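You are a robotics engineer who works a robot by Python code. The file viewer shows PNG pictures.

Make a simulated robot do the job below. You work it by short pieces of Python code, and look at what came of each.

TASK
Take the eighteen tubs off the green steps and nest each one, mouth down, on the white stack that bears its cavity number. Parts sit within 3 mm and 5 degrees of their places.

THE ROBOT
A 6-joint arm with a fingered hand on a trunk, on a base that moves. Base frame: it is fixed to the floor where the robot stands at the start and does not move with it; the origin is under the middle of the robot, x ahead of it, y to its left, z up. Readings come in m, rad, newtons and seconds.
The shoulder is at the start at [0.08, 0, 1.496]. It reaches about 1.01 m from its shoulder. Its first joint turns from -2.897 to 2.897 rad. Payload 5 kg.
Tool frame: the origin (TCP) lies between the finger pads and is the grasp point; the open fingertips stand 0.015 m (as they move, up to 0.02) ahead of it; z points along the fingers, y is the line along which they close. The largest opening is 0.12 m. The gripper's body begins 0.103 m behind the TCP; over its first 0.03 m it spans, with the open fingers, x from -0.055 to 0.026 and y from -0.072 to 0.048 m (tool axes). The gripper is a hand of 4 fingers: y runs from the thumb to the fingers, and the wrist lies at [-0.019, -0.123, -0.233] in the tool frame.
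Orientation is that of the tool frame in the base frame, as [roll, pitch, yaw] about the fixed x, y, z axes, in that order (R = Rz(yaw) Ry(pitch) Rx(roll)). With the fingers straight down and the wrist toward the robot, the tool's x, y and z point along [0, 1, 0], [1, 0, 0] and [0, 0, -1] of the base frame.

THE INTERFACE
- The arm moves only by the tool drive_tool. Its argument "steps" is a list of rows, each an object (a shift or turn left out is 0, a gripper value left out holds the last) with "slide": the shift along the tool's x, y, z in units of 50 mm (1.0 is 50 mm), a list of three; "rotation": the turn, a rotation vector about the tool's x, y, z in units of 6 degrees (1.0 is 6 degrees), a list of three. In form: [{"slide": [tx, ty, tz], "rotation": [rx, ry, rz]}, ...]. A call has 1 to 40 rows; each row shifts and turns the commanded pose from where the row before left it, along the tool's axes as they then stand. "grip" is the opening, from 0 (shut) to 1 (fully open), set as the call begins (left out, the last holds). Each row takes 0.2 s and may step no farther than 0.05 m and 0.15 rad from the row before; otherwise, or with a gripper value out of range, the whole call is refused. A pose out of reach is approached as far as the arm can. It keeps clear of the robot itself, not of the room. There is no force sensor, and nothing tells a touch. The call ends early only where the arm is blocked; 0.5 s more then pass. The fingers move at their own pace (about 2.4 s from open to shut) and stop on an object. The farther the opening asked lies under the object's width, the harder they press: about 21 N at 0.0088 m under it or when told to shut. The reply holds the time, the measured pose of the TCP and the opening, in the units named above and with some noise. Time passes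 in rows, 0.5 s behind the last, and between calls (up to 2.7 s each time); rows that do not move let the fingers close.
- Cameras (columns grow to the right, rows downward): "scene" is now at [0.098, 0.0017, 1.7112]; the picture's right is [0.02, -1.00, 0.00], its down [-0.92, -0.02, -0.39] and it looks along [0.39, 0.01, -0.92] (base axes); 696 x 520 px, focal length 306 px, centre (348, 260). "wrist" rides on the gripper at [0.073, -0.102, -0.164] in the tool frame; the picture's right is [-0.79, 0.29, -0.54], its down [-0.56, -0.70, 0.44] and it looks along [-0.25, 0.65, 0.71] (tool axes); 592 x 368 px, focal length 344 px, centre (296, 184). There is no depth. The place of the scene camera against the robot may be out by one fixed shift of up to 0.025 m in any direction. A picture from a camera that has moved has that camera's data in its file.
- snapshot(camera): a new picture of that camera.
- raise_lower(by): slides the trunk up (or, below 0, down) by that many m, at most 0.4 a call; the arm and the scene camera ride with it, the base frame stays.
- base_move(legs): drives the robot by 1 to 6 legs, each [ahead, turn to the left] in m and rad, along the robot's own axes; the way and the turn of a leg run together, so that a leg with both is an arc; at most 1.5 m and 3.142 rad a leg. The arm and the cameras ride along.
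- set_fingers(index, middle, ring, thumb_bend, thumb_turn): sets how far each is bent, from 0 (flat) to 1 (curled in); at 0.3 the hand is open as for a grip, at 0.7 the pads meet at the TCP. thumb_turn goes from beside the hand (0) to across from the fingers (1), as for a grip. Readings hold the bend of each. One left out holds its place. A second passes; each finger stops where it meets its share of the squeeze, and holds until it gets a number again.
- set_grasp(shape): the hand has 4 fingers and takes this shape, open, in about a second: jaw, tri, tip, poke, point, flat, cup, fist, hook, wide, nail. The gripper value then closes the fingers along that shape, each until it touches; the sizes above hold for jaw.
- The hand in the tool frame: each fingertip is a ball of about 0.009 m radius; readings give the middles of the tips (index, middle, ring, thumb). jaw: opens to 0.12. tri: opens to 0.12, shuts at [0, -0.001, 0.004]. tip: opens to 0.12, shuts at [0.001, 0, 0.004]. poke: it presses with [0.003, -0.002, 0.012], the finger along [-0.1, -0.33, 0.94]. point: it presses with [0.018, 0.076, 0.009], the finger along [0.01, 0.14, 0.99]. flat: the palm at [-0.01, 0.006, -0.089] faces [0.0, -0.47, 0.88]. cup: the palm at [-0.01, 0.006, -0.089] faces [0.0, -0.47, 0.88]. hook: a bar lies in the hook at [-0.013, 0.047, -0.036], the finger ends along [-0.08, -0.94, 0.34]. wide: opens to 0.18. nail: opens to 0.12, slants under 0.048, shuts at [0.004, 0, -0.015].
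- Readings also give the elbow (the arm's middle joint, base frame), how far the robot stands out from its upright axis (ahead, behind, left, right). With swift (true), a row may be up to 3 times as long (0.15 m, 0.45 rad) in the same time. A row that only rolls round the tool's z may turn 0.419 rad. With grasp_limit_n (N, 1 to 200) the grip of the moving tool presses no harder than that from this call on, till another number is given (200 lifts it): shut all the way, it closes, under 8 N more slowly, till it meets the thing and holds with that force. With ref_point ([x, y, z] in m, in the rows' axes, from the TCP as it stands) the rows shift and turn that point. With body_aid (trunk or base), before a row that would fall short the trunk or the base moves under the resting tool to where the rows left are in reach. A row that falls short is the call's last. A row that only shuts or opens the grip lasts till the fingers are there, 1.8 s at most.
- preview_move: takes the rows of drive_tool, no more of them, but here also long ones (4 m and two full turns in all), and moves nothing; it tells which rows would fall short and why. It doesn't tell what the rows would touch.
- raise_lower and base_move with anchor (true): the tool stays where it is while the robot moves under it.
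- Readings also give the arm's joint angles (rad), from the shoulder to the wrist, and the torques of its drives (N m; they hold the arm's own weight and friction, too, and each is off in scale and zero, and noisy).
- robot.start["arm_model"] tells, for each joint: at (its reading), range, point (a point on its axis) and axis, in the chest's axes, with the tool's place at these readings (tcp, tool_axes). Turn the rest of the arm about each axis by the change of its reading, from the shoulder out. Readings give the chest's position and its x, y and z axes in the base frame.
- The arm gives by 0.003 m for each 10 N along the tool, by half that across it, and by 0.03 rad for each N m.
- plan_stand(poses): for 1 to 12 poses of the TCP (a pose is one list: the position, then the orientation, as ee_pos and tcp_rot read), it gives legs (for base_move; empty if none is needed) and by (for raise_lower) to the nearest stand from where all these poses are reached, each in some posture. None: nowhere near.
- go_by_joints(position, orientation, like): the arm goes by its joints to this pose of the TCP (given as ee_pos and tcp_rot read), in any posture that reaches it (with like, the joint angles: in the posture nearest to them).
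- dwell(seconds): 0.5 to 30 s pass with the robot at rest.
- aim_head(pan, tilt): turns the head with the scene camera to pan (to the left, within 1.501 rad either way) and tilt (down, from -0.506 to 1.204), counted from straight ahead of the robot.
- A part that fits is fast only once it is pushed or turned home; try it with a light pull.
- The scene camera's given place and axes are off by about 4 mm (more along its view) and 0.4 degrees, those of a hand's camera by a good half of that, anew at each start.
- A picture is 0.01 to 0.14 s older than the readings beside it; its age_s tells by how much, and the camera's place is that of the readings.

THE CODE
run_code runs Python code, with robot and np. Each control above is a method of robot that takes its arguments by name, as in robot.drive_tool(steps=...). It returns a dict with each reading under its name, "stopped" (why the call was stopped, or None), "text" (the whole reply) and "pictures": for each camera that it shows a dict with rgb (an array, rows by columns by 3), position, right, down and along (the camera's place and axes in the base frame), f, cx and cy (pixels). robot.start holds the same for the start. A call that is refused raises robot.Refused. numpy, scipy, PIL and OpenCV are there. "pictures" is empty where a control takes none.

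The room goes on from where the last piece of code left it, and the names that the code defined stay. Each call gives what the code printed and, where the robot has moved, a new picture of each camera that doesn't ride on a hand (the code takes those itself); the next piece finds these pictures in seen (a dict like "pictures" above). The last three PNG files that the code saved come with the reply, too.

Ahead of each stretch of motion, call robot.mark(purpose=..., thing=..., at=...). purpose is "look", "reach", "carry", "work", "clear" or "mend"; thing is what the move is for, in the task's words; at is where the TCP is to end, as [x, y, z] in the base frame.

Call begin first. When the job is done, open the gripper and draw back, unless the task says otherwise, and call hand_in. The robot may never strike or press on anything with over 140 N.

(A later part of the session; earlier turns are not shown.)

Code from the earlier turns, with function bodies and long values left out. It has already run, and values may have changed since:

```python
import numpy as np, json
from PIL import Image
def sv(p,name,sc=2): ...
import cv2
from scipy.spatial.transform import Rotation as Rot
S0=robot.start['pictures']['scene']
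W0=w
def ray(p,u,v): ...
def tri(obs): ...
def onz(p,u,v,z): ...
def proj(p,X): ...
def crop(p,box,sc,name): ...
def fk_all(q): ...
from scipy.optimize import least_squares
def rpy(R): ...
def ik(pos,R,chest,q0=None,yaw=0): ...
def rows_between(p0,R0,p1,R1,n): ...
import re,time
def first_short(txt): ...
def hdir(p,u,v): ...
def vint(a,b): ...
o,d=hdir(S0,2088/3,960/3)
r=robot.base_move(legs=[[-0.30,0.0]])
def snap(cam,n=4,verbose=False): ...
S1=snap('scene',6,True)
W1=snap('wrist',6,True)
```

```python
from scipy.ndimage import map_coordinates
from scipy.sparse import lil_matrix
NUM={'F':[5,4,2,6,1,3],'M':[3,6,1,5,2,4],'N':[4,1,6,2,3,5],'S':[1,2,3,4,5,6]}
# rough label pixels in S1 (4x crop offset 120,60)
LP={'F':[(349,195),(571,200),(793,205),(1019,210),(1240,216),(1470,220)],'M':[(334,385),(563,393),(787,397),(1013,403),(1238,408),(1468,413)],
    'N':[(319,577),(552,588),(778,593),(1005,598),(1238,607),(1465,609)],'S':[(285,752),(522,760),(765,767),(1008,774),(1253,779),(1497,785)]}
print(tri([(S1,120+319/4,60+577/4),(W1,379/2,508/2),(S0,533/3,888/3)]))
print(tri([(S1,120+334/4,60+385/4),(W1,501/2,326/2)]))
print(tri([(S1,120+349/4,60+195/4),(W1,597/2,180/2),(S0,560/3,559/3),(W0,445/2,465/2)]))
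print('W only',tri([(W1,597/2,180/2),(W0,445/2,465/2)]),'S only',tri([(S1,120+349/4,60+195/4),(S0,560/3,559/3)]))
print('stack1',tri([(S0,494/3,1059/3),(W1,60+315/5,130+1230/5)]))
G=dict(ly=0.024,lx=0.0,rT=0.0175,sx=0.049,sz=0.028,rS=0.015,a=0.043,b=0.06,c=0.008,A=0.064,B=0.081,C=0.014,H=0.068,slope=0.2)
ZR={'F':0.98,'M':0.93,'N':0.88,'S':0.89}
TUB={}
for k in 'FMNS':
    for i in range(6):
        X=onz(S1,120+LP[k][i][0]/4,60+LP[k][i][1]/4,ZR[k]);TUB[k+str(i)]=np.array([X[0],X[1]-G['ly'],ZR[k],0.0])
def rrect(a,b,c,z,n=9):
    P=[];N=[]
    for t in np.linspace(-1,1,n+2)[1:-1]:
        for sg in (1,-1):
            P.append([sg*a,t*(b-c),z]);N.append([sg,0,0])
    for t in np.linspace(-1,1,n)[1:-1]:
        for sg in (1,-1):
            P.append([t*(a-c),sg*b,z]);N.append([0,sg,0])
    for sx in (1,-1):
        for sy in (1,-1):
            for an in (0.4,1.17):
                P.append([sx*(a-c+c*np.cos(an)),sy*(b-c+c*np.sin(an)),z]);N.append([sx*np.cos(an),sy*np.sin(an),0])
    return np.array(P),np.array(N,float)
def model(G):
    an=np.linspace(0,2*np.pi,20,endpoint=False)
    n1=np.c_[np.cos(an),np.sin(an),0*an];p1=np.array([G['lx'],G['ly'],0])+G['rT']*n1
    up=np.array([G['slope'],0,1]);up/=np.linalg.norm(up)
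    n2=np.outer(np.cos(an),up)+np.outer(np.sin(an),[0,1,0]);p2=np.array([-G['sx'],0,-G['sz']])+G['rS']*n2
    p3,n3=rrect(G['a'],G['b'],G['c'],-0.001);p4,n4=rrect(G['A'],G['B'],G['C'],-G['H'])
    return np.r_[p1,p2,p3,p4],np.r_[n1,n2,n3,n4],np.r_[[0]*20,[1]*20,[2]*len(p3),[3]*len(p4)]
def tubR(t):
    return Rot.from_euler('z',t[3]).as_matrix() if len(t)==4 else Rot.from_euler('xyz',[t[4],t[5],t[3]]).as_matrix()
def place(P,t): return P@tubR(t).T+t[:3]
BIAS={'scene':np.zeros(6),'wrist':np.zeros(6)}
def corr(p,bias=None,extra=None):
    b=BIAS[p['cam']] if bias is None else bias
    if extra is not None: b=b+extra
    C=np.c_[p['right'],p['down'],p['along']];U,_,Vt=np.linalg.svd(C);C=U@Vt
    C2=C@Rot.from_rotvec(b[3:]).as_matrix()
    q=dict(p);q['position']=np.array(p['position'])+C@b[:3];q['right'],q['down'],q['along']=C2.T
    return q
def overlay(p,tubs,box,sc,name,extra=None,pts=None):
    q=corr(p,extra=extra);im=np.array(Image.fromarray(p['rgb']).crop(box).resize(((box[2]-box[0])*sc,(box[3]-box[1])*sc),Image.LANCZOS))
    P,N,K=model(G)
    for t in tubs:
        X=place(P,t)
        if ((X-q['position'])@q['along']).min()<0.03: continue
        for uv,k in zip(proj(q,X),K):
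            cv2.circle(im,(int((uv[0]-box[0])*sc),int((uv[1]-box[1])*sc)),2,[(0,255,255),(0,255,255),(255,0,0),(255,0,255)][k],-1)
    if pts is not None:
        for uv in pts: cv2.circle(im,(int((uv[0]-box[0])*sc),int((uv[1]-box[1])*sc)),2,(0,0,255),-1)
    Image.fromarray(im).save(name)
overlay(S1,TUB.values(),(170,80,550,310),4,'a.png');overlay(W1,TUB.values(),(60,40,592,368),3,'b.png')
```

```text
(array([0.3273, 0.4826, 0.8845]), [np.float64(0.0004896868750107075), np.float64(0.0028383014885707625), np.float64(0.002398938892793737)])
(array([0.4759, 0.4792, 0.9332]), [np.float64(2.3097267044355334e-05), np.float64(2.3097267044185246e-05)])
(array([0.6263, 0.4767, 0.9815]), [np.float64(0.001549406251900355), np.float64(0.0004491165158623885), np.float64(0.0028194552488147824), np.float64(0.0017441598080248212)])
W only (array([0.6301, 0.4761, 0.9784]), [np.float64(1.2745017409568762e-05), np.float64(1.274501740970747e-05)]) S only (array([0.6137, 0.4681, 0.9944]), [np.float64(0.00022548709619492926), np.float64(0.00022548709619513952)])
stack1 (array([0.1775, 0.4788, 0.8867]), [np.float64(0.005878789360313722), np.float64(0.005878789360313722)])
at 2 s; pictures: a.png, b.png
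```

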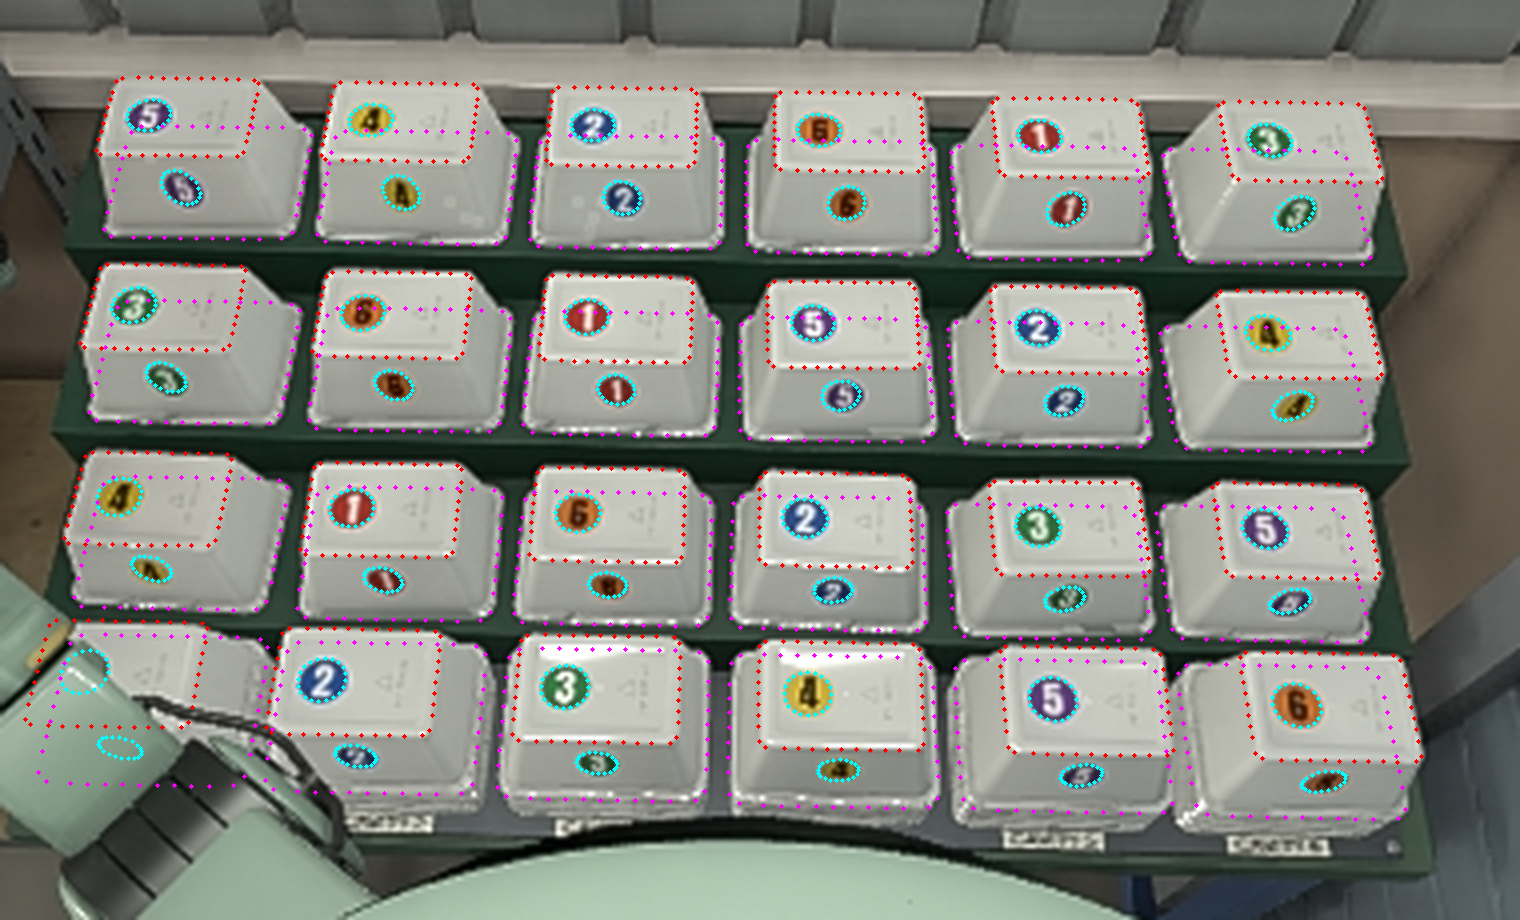

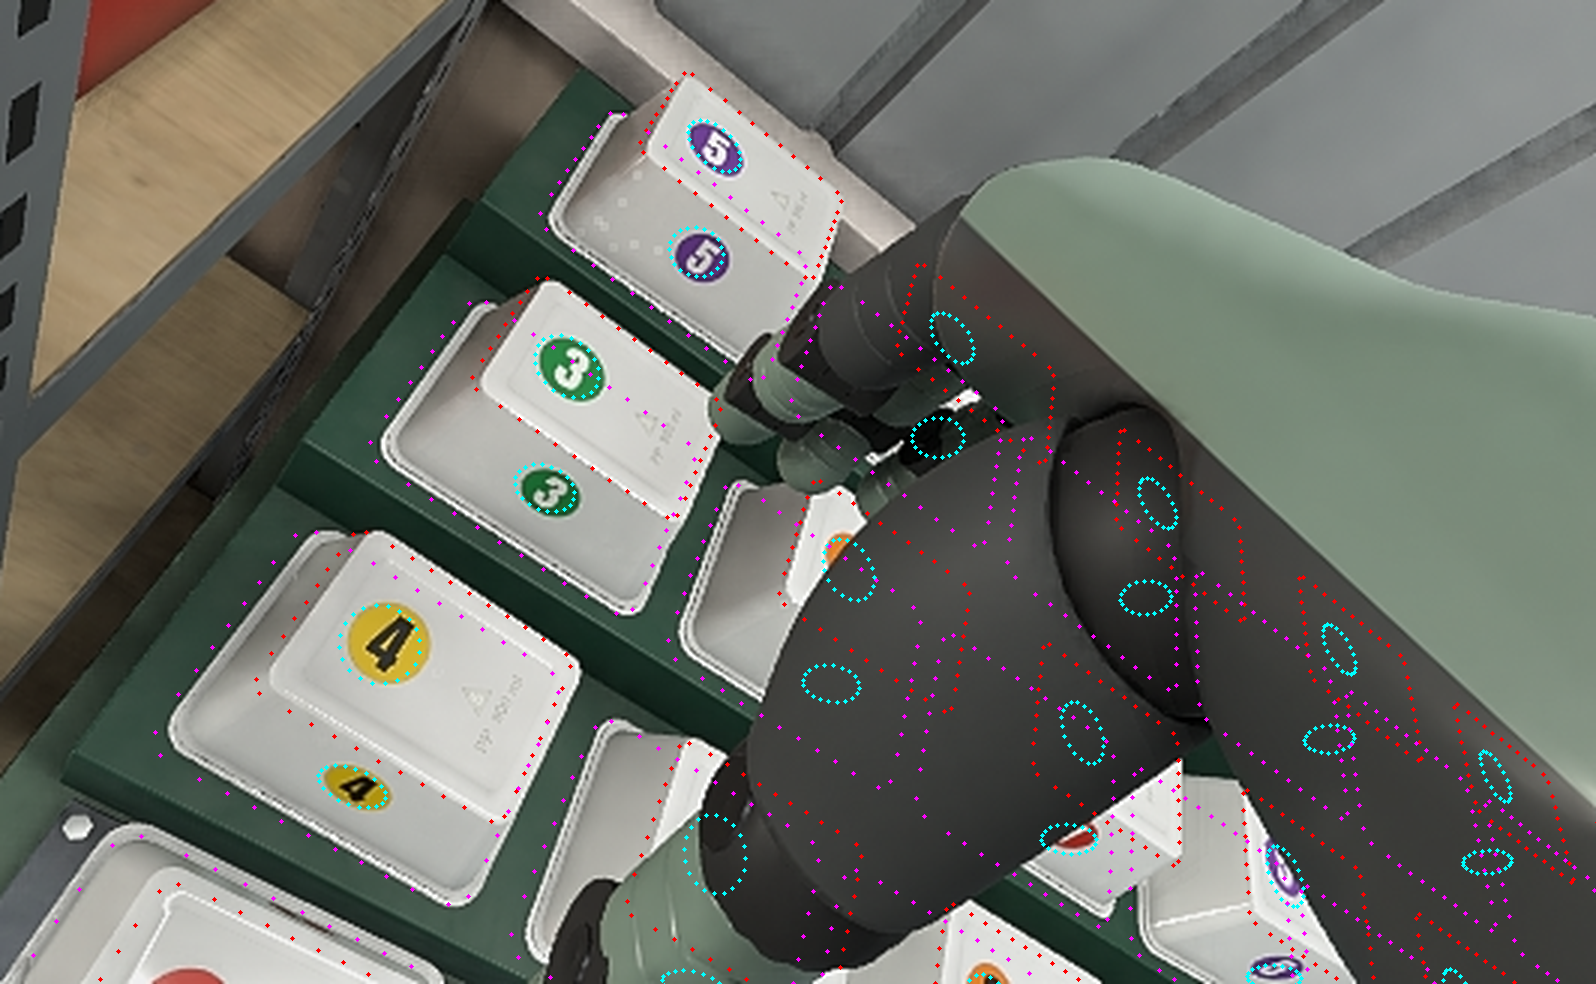

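```python
def samp(img,uv):
    return np.stack([map_coordinates(img[...,c],[uv[...,1]-0.5,uv[...,0]-0.5],order=1,mode='nearest') for c in range(3)],-1)
def labelcol(c,num):
    r,g,b=c
    return {1:r>1.7*g and r>1.7*b and r>70,2:b>1.35*r and b>1.15*g and b>50,3:g>1.35*r and g>1.15*b and g>55,4:r>1.6*b and g>1.4*b and r>100,
            5:b>1.25*g and r>1.05*g and b>50,6:r>1.6*b and r>1.2*g and r>100}[num]
def whitish(c,lo=105): return c.min()>lo and (c.max()-c.min())<0.13*c.max()
def darkgreen(c): return c[0]<85 and c[1]>c[0]+5 and c[1]<115 and c[1]>=c[2]
def find_edges(p,t,num,rad,extra=None,kinds=(0,1,2,3),mask=None):
    q=corr(p,extra=extra);img=p['rgb'].astype(float);P,N,K=model(G);X=place(P,t);Nw=N@tubR(t).T
    if ((X-q['position'])@q['along']).min()<0.03: return []
    uv=proj(q,X)
    up=np.array([G['slope'],0,1.]);nS=np.array([-1,0,G['slope']]);nS/=np.linalg.norm(nS)
    nrm=np.where((K==1)[:,None],nS,np.array([0,0,1.]))@tubR(t).T
    tg=proj(q,X+1e-4*np.cross(nrm,Nw))-uv;ou=proj(q,X+1e-4*Nw)-uv
    n=np.c_[tg[:,1],-tg[:,0]];n/=np.linalg.norm(n,axis=1)[:,None];n*=np.sign((n*ou).sum(1))[:,None]
    hull=cv2.convexHull(np.r_[uv[K==2],proj(q,place(rrect(G['A']-0.007,G['B']-0.007,0.01,-G['H']+0.003)[0],t))].astype(np.float32))
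    hull2=cv2.convexHull(uv[K==3].astype(np.float32))
    Hh,Ww=img.shape[:2];out=[];ss=np.arange(-rad,rad+.01,0.1)
    for j in range(len(P)):
        if K[j] not in kinds or not(3<uv[j,0]<Ww-3 and 3<uv[j,1]<Hh-3): continue
        if mask is not None and mask[int(uv[j,1]),int(uv[j,0])]: continue
        pt=(float(uv[j,0]),float(uv[j,1]))
        if K[j]==2 and (cv2.pointPolygonTest(hull,pt,True)>0.3 or cv2.pointPolygonTest(hull2,pt,True)>-1.5): continue
        if K[j]==3 and cv2.pointPolygonTest(hull,pt,True)>-0.5: continue
        line=uv[j]+ss[:,None]*n[j];tj=np.array([-n[j,1],n[j,0]])
        def prof(d): return (samp(img,line+d*n[j])*2+samp(img,line+d*n[j]+0.6*tj)+samp(img,line+d*n[j]-0.6*tj))/4
        a,b=prof(-0.6),prof(0.6)
        if K[j]<2: g=(b.min(1)-a.min(1))
        else: g=a[:,0]-b[:,0]
        ci,co=prof(-1.0),prof(1.5)
        ok=np.array([(labelcol(x,num) and whitish(y)) if K[j]<2 else (x.min()>95 and x.max()-x.min()<0.15*x.max() and darkgreen(y)) for x,y in zip(ci,co)])
        lm=np.r_[False,(g[1:-1]>=g[:-2])&(g[1:-1]>=g[2:]),False]&ok&(g>30)
        if not lm.any(): continue
        i=np.argmax(np.where(lm,g-3*np.abs(ss),-1e9))
        # centroid of the gradient round the peak
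        s2=ss[i]+np.arange(-1.0,1.01,0.1);l2=uv[j]+s2[:,None]*n[j]
        a,b=samp(img,l2-0.5*n[j]),samp(img,l2+0.5*n[j]);g2=np.clip((b.min(1)-a.min(1)) if K[j]<2 else a[:,0]-b[:,0],0,None)
        s=(g2*s2).sum()/g2.sum()
        out.append((j,uv[j]+s*n[j],n[j]))
    return out
GK=['ly','lx','rT','sx','sz','rS','a','b','A','B','H','C']
EO={'scene':np.zeros(2),'wrist':np.zeros(2)}
def bundle(IMS,rad,fitG=True):
    global G
    keys=list(TUB);obs=[]
    for ii,im in enumerate(IMS):
        for k in im.get('vis',keys):
            e=find_edges(im['p'],TUB[k],NUM[k[0]][int(k[1])],rad*(2.2 if im['p']['cam']=='wrist' and rad>1.6 else 1),im['ex'],kinds=(0,1,2) if k[0]=='S' else (0,1,2,3))
            if len(e)>=6: obs.append((ii,k,np.array([x[0] for x in e]),np.array([x[1] for x in e]),np.array([x[2] for x in e])))
    x0=np.r_[[G[k] for k in GK],BIAS['scene'],BIAS['wrist'],EO['scene'],EO['wrist'],np.concatenate([im['ex'] for im in IMS]),np.concatenate([TUB[k] for k in keys])]
    ng=len(GK);Gp=dict(G)
    def unpack(x):
        g=dict(G);g.update(zip(GK,x[:ng]));B={'scene':x[ng:ng+6],'wrist':x[ng+6:ng+12]};E={'scene':x[ng+12:ng+14],'wrist':x[ng+14:ng+16]}
        ex=x[ng+16:ng+16+6*len(IMS)].reshape(-1,6);T=dict(zip(keys,x[ng+16+6*len(IMS):].reshape(-1,4)));return g,B,E,ex,T
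    def f(x,split=False):
        g,B,E,ex,T=unpack(x);P,N,K=model(g);qs=[corr(im['p'],B[im['p']['cam']],ex[i]) for i,im in enumerate(IMS)];R=[]
        for ii,k,j,uv,n in obs:
            d=((proj(qs[ii],place(P[j],T[k]))-uv)*n).sum(1)+E[IMS[ii]['p']['cam']][(K[j]>=2).astype(int)]
            R.append(d)
        if split: return R
        R=np.concatenate(R)/0.35;R=np.sign(R)*np.sqrt(2*2*(np.sqrt(1+R*R/2)-1))
        pri=[B['scene']/np.array([.012]*3+[.007]*3),B['wrist']/np.array([.0025]*3+[.004]*3),(ex/np.array([.0005]*3+[.001]*3)).ravel(),E['scene']/0.3,E['wrist']/0.3,(x[:ng]-x0[:ng])/(0.005 if fitG else 1e-5)]
        for r_ in 'FMNS':
            z=np.array([T[r_+str(i)][2] for i in range(6)]);pri.append((z-z.mean())/(0.0002 if r_!='S' else 0.002))
        pri.append(np.array([T[k][3] for k in keys])/0.08)
        pri.append(np.array([(T[k]-TUB[k])[:2] for k in keys]).ravel()/0.03)
        return np.r_[R,np.concatenate(pri)]
    r=least_squares(f,x0,method='trf',x_scale='jac',max_nfev=12)
    g,B,E,ex,T=unpack(r.x);G=g;BIAS.update(B);EO.update(E);TUB.update(T)
    for im,e in zip(IMS,ex): im['ex']=e
    R=f(r.x,True)
    for ii in range(len(IMS)):
        rr=np.concatenate([a for a,o in zip(R,obs) if o[0]==ii]);print('im',ii,len(rr),'med',np.median(np.abs(rr)).round(3),end='; ')
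    print()
    return obs,r
IMS=[dict(p=p,ex=np.zeros(6)) for p in (S0,S1,W0,W1)]
IMS[0]['vis']=[k for k in TUB if k[0] in 'FM']+['N0','N5','S0','S5']
IMS[2]['vis']=['F0','M0'];IMS[3]['vis']=['F0','M0','N0','M1','N1','S0']
TUB['S0']=TUB['S1']+np.array([0,0.181,0,0])
t0=time.time()
for rad in (2.5,2.0,1.5): obs,res=bundle(IMS,rad)
print(time.time()-t0,{k:round(v,4) for k,v in G.items()},BIAS,EO,[im['ex'] for im in IMS])
for k,t in TUB.items(): print(k,t[:3],np.degrees(t[3]).round(1),sum(len(o[2]) for o in obs if o[1]==k))
overlay(S1,TUB.values(),(170,80,550,310),4,'a.png',IMS[1]['ex'],np.concatenate([o[3] for o in obs if o[0]==1]));overlay(W1,TUB.values(),(60,40,592,368),3,'b.png',IMS[3]['ex'],np.concatenate([o[3] for o in obs if o[0]==3]))
```

```text
im 0 828 med 0.131; im 1 1436 med 0.107; im 2 92 med 0.131; im 3 259 med 0.136; 
im 0 859 med 0.111; im 1 1421 med 0.104; im 2 92 med 0.091; im 3 258 med 0.091; 
im 0 858 med 0.11; im 1 1422 med 0.104; im 2 92 med 0.089; im 3 257 med 0.083; 
30.68121314048767 {'ly': np.float64(0.025), 'lx': np.float64(-0.0002), 'rT': np.float64(0.0177), 'sx': np.float64(0.0501), 'sz': np.float64(0.0274), 'rS': np.float64(0.0147), 'a': np.float64(0.0428), 'b': np.float64(0.0599), 'c': 0.008, 'A': np.float64(0.0628), 'B': np.float64(0.0798), 'C': np.float64(0.014), 'H': np.float64(0.0645), 'slope': 0.2} {'scene': array([ 0.0019, -0.0138,  0.0038, -0.0046, -0.0004, -0.0076]), 'wrist': array([-0.0003,  0.0004, -0.0004,  0.0019,  0.0041,  0.0017])} {'scene': array([-0.0433,  0.3469]), 'wrist': array([0.1819, 0.5045])} [array([-0.0001, -0.0001,  0.0001,  0.0004, -0.    , -0.0002]), array([ 0.0001,  0.0001, -0.0001, -0.0005,  0.    ,  0.0001]), array([ 0.0002,  0.0001, -0.0002, -0.0003,  0.0003,  0.0005]), array([-0.0002, -0.0001,  0.0002,  0.0004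, -0.0001, -0.0004])]
F0 [0.6296 0.4503 0.9825] 1.9 238
F1 [0.6296 0.2706 0.9826] -0.9 127
F2 [0.6296 0.0907 0.9825] 0.5 120
F3 [ 0.6298 -0.0915  0.9826] -0.2 133
F4 [ 0.6302 -0.2682  0.9825] 2.0 119
F5 [ 0.6302 -0.4518  0.9826] 2.4 100
M0 [0.479  0.4526 0.9323] -0.7 185
M1 [0.479  0.2695 0.9324] 0.0 178
M2 [0.4792 0.0907 0.9323] -0.8 152
M3 [ 0.4793 -0.0901  0.9323] 2.3 144
M4 [ 0.4796 -0.2683  0.9323] 0.1 146
M5 [ 0.4797 -0.4509  0.9323] 2.1 134
N0 [0.3321 0.4563 0.882 ] -2.4 178
N1 [0.3283 0.2709 0.882 ] 1.5 80
N2 [0.3289 0.0921 0.8819] 0.1 76
N3 [ 0.3288 -0.0871  0.882 ] -1.9 72
N4 [ 0.3288 -0.2699  0.882 ] 2.3 71
N5 [ 0.3293 -0.4483  0.8819] -0.9 130
S0 [0.1793 0.4529 0.8806] 0.9 29
S1 [0.1791 0.272  0.8814] -0.2 44
S2 [0.1798 0.0917 0.8803] 0.3 41
S3 [ 0.1794 -0.0889  0.8817] 0.3 46
S4 [ 0.18   -0.27    0.8808] 0.6 40
S5 [ 0.1798 -0.4507  0.8816] -0.0 46
at 2 s; pictures: a.png, b.png
```

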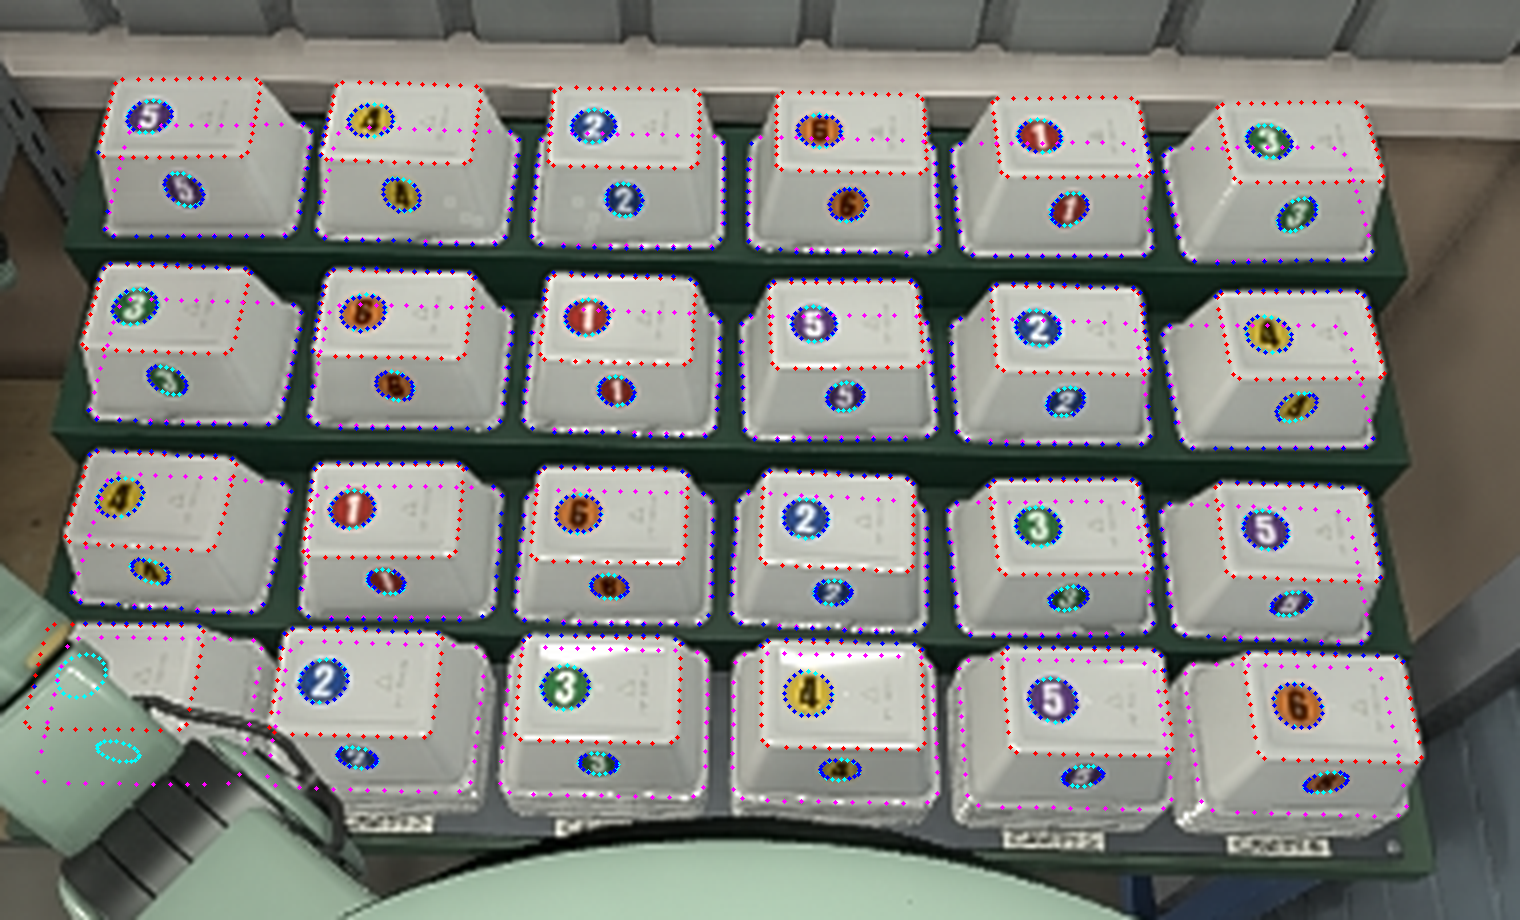

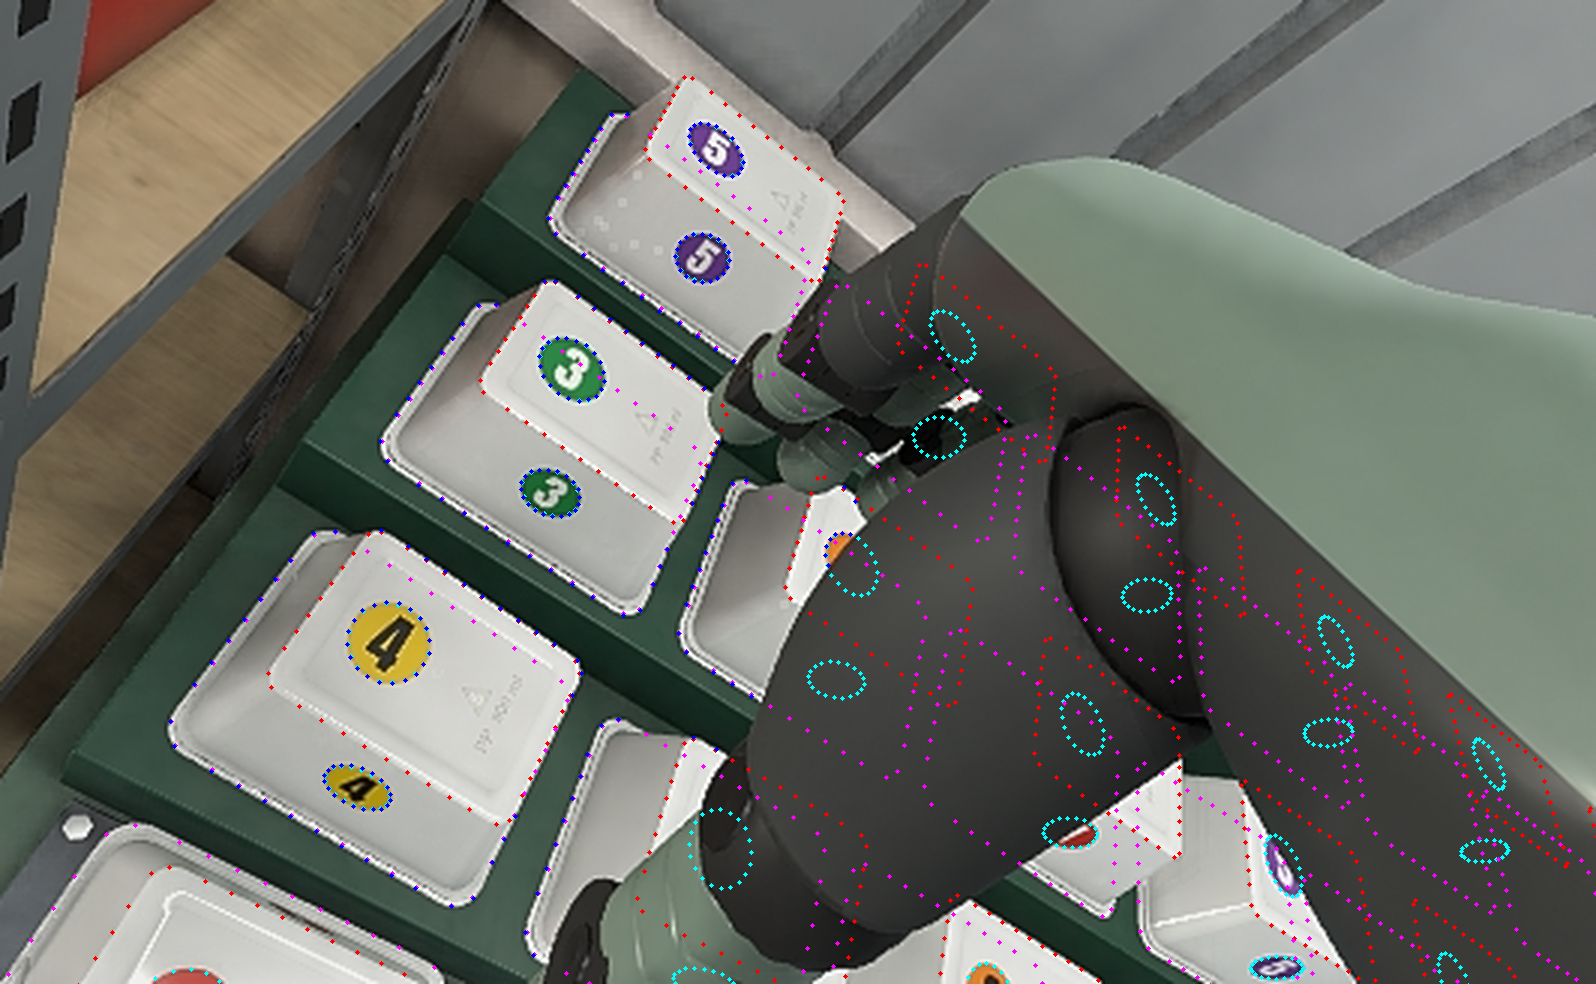

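```python
qW=corr(W1,extra=IMS[3]['ex']);qS=corr(S1,extra=IMS[1]['ex']);qS0=corr(S0,extra=IMS[0]['ex']);qW0=corr(W0,extra=IMS[2]['ex'])
# step corners (left front, top)
print('M corner',tri([(qW,60+508/5,130+283/5),(qS,120+253/4,60+512/4)]))
print('F corner',tri([(qW,60+455/3,40+237/3),(qS,120+265/4,60+325/4)]))
for z in (0.862,0.864,0.866):
    print(z,onz(qW,60+508/5,130+283/5,z),onz(qW,60+900/5,130+535/5,z),onz(qW,60+1200/5,130+725/5,z))
print('M riser foot',onz(qW,60+465/5,130+358/5,0.814))
print('N corner',onz(qW,60+123/5,130+800/5,0.814),'N foot on x=.254',[onz(qW,60+103/5,130+848/5,z) for z in (0.79,0.78,0.77,0.76)])
print('right corners',tri([(qS,120+1606/4,60+543/4),(qS0,340+1210/6,160+738/6)]),tri([(qS,120+1606/4,60+352/4),(qS0,340+1206/6,160+412/6)]),tri([(qS,380+1285/9,190+482/9),(qS0,340+1215/6,160+1068/6)]))
print('plate bolt',[onz(qW,60+128/5,130+928/5,z) for z in (0.79,0.78,0.77)],[onz(qS,380+1245/9,190+915/9,z) for z in (0.79,0.78,0.77)])
crop(S1,(400,235,530,300),14,'a.png');crop(W1,(0,290,220,368),7,'b.png');crop(S0,(140,325,230,395),14,'c.png')
```

```text
M corner (array([0.4071, 0.5619, 0.862 ]), [np.float64(6.852871234078759e-07), np.float64(6.852871233807667e-07)])
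F corner (array([0.5504, 0.5623, 0.9034]), [np.float64(0.012504694103540819), np.float64(0.012504694103540697)])
0.862 [0.4071 0.5619 0.862 ] [0.405  0.4261 0.862 ] [0.4041 0.3094 0.862 ]
0.864 [0.4059 0.5618 0.864 ] [0.4038 0.4266 0.864 ] [0.4029 0.3104 0.864 ]
0.866 [0.4047 0.5617 0.866 ] [0.4027 0.4271 0.866 ] [0.4018 0.3114 0.866 ]
M riser foot [0.405  0.5612 0.814 ]
N corner [0.2549 0.5626 0.814 ] N foot on x=.254 [array([0.2483, 0.5606, 0.79  ]), array([0.2503, 0.561 , 0.78  ]), array([0.2523, 0.5615, 0.77  ]), array([0.2543, 0.5619, 0.76  ])]
right corners (array([ 0.4046, -0.5548,  0.8694]), [np.float64(0.0009859879701200518), np.float64(0.0009859879701202199)]) (array([ 0.5534, -0.5535,  0.9237]), [np.float64(0.00037735099595123347), np.float64(0.0003773509959511801)]) (array([ 0.256 , -0.5571,  0.8175]), [np.float64(8.416612600177846e-05), np.float64(8.416612600172717e-05)])
plate bolt [array([0.2348, 0.5441, 0.79  ]), array([0.2366, 0.5442, 0.78  ]), array([0.2383, 0.5443, 0.77  ])] [array([ 0.1015, -0.5287,  0.79  ]), array([ 0.1046, -0.5344,  0.78  ]), array([ 0.1077, -0.5402,  0.77  ])]
at 2 s; pictures: a.png, b.png, c.png
```

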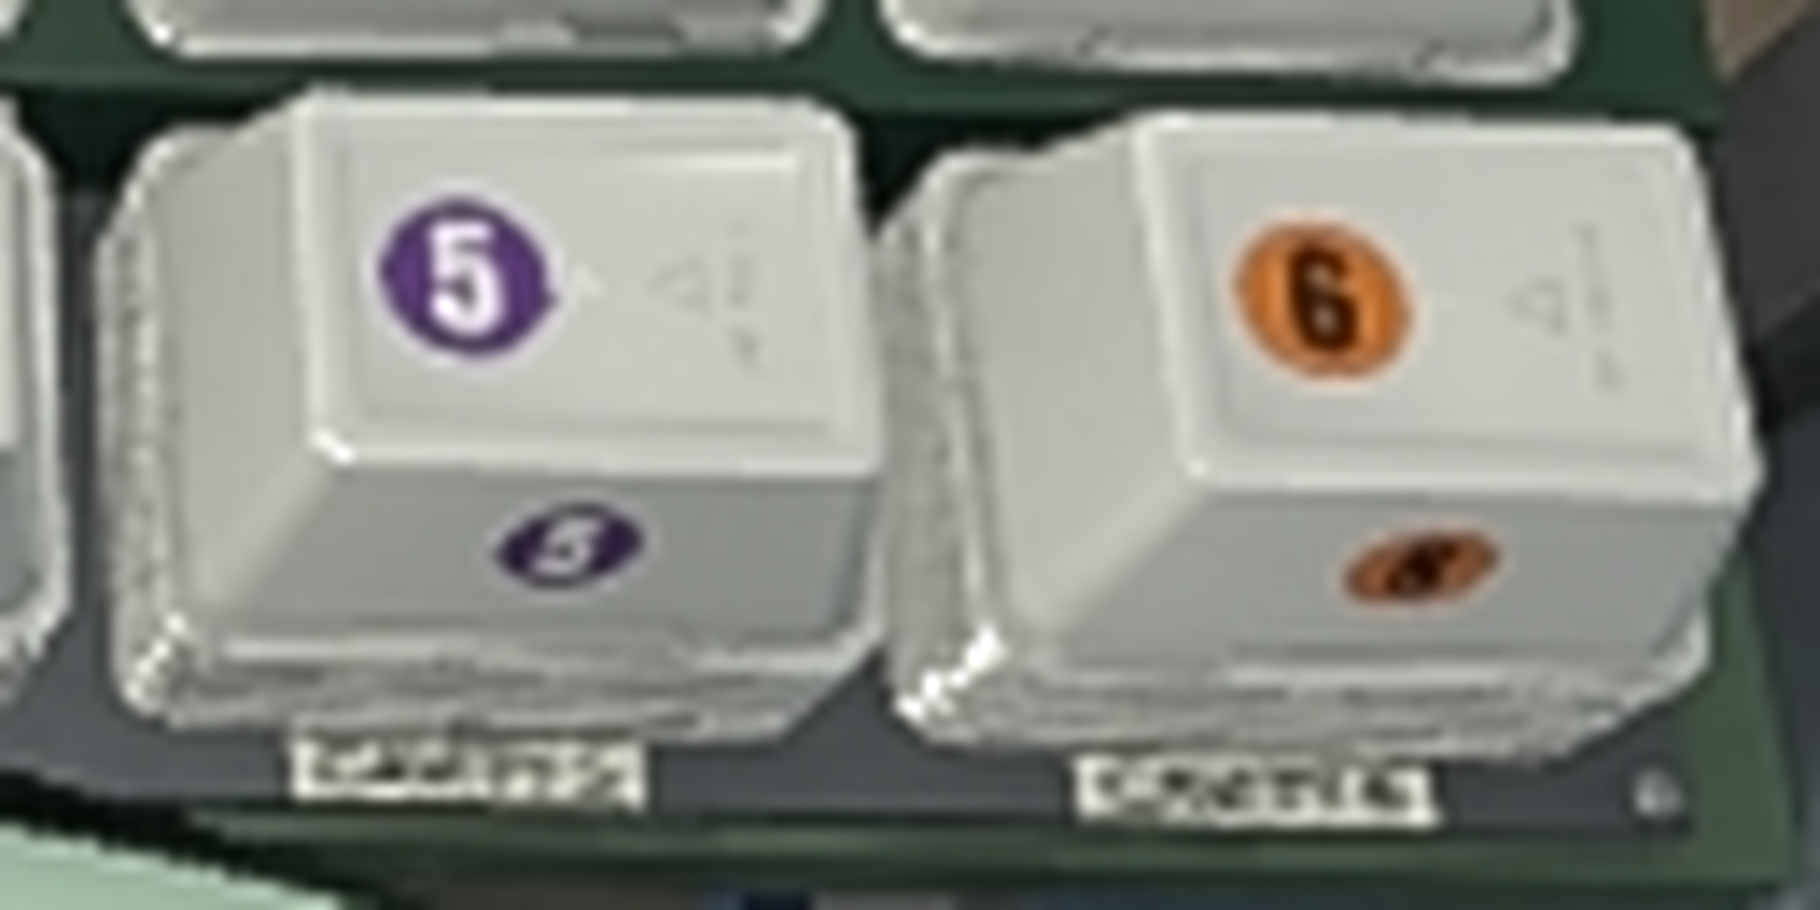

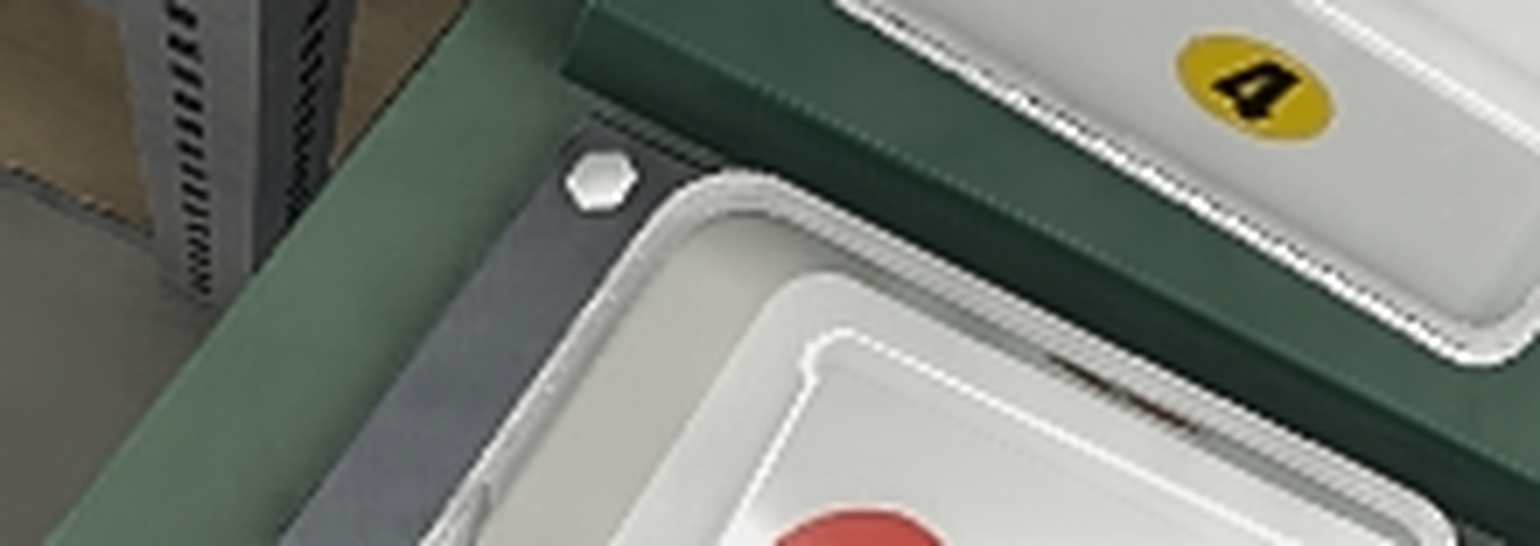

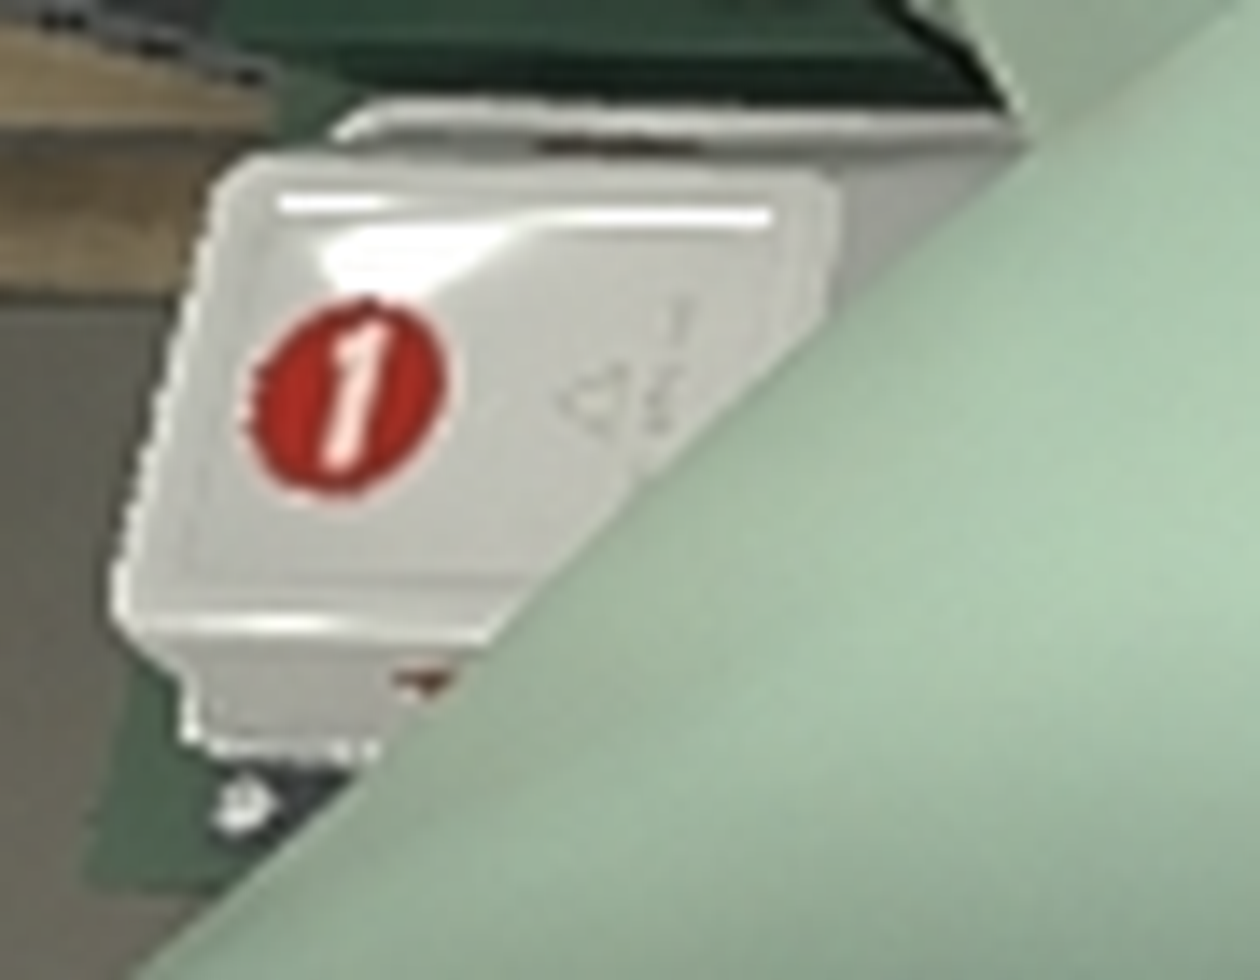

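```python
LOG=[]
def st(r,tag=''):
    global LAST
    LAST=r;LOG.append((tag,{k:v for k,v in r.items() if k not in('pictures','text')}))
    print(tag,'t',r['time_s'],'pos',r['ee_pos'],'rot',r['tcp_rot'],'w',r['grip_width'],'stopped',r['stopped'])
robot.mark(purpose='reach',thing='tub 4 on the lowest green step',at=[0.245,0.464,1.035])
r=robot.raise_lower(by=-0.12);st(r,'lower');print(r['text'])
S2=snap('scene',3);W2=snap('wrist',3)
IMS.append(dict(p=S2,ex=np.zeros(6)));IMS.append(dict(p=W2,ex=np.zeros(6),vis=['F0','M0','N0','M1','N1','S0']))
obs,res=bundle(IMS,1.5)
print({k:round(float(v),4) for k,v in G.items()},BIAS,EO,[im['ex'] for im in IMS])
for k,t in TUB.items(): print(k,t[:3],np.degrees(t[3]).round(1),sum(len(o[2]) for o in obs if o[1]==k))
sv(W2,'w.png');crop(S2,(400,205,560,290),11,'a.png')
```

```text
lower t 4.3 pos [0.2445, 0.4639, 1.0362] rot [3.141, -0.001, 1.57] w 0.1198 stopped None
time_s: 4.3
ee_pos: [0.2445, 0.4639, 1.0362]
tcp_rot: [3.141, -0.001, 1.57]
grip_width: 0.1198
shape: jaw
bend: [0.3, 0.3, 0.3, 0.3, 0.97]
fingertips: [[0.0081, 0.068, 0.0042], [-0.0145, 0.0684, 0.0052], [-0.0361, 0.0695, 0.0], [-0.0006, -0.0688, 0.0019]]
joint angles: [-0.916, 0.651, 0.0, 1.63, -0.515, -1.817, 0.67]
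joint torques: [-0.95, 25.15, -1.42, 8.81, -0.72, 1.22, -0.07]
elbow: [-0.0483, 0.2185, 1.0772]
trunk travel left (down, up): [-0.655, 0.185]
robot x, y, heading: [-0.2987, 0.0003, 0.003]
stands out: [0.636, 0.296, 0.555, 0.338]
chest position: [-0.2997, -0.0006, 1.3762]
chest axes: [[1.0, 0.0, 0.0002], [0.0, 1.0, 0.0], [-0.0002, 0.0, 1.0]]
head pan, tilt: [0.021, 1.175]
im 0 859 med 0.114; im 1 1422 med 0.11; im 2 92 med 0.091; im 3 259 med 0.084; im 4 1389 med 0.108; im 5 234 med 0.099; 
{'ly': 0.025, 'lx': -0.0002, 'rT': 0.0177, 'sx': 0.05, 'sz': 0.0274, 'rS': 0.0147, 'a': 0.0428, 'b': 0.0598, 'c': 0.008, 'A': 0.0627, 'B': 0.0797, 'C': 0.014, 'H': 0.0644, 'slope': 0.2} {'scene': array([ 0.0011, -0.0146,  0.0041, -0.0056, -0.0003, -0.0075]), 'wrist': array([-0.0002,  0.0005, -0.0003,  0.0012,  0.0034,  0.0018])} {'scene': array([-0.0498,  0.3565]), 'wrist': array([0.1599, 0.5066])} [array([-0.0001, -0.0001,  0.0001,  0.0003,  0.    , -0.0003]), array([-0.    , -0.0002, -0.0001, -0.0004,  0.0001,  0.    ]), array([ 0.0002,  0.0002, -0.0004, -0.0005,  0.0003,  0.0005]), array([ 0.0001, -0.0002,  0.    ,  0.0007,  0.    , -0.0009]), array([ 0.0001,  0.0002,  0.0001, -0.0001, -0.0001,  0.0002]), array([-0.0003,  0.0001,  0.0004, -0.0002, -0.0001,  0.0005])]
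F0 [0.6288 0.4503 0.983 ] 1.9 345
F1 [0.6289 0.2709 0.983 ] -0.9 189
F2 [0.629  0.0913 0.983 ] 0.5 179
F3 [ 0.6291 -0.0908  0.983 ] -0.3 200
F4 [ 0.6295 -0.2673  0.9829] 2.0 177
F5 [ 0.6295 -0.4507  0.983 ] 2.4 151
M0 [0.4784 0.4526 0.933 ] -0.7 322
M1 [0.4784 0.2698 0.9331] 0.1 258
M2 [0.4786 0.0912 0.933 ] -0.8 230
M3 [ 0.4787 -0.0893  0.933 ] 2.4 219
M4 [ 0.479  -0.2673  0.933 ] 0.1 221
M5 [ 0.4791 -0.4497  0.9331] 2.2 204
N0 [0.3316 0.4563 0.883 ] -2.3 331
N1 [0.3281 0.2712 0.883 ] 1.6 163
N2 [0.3284 0.0926 0.883 ] -0.1 146
N3 [ 0.3283 -0.0862  0.883 ] -1.9 139
N4 [ 0.3284 -0.2688  0.883 ] 2.3 141
N5 [ 0.3288 -0.447   0.883 ] -0.9 190
S0 [0.1787 0.4522 0.8829] -0.2 45
S1 [0.1791 0.2725 0.8821] -0.1 81
S2 [0.1797 0.0922 0.8812] 0.1 78
S3 [ 0.1791 -0.0881  0.8828] 0.3 84
S4 [ 0.1795 -0.2689  0.8823] 0.4 77
S5 [ 0.1796 -0.4493  0.8827] -0.0 85
at 4 s; pictures: scene, w.png, a.png
```

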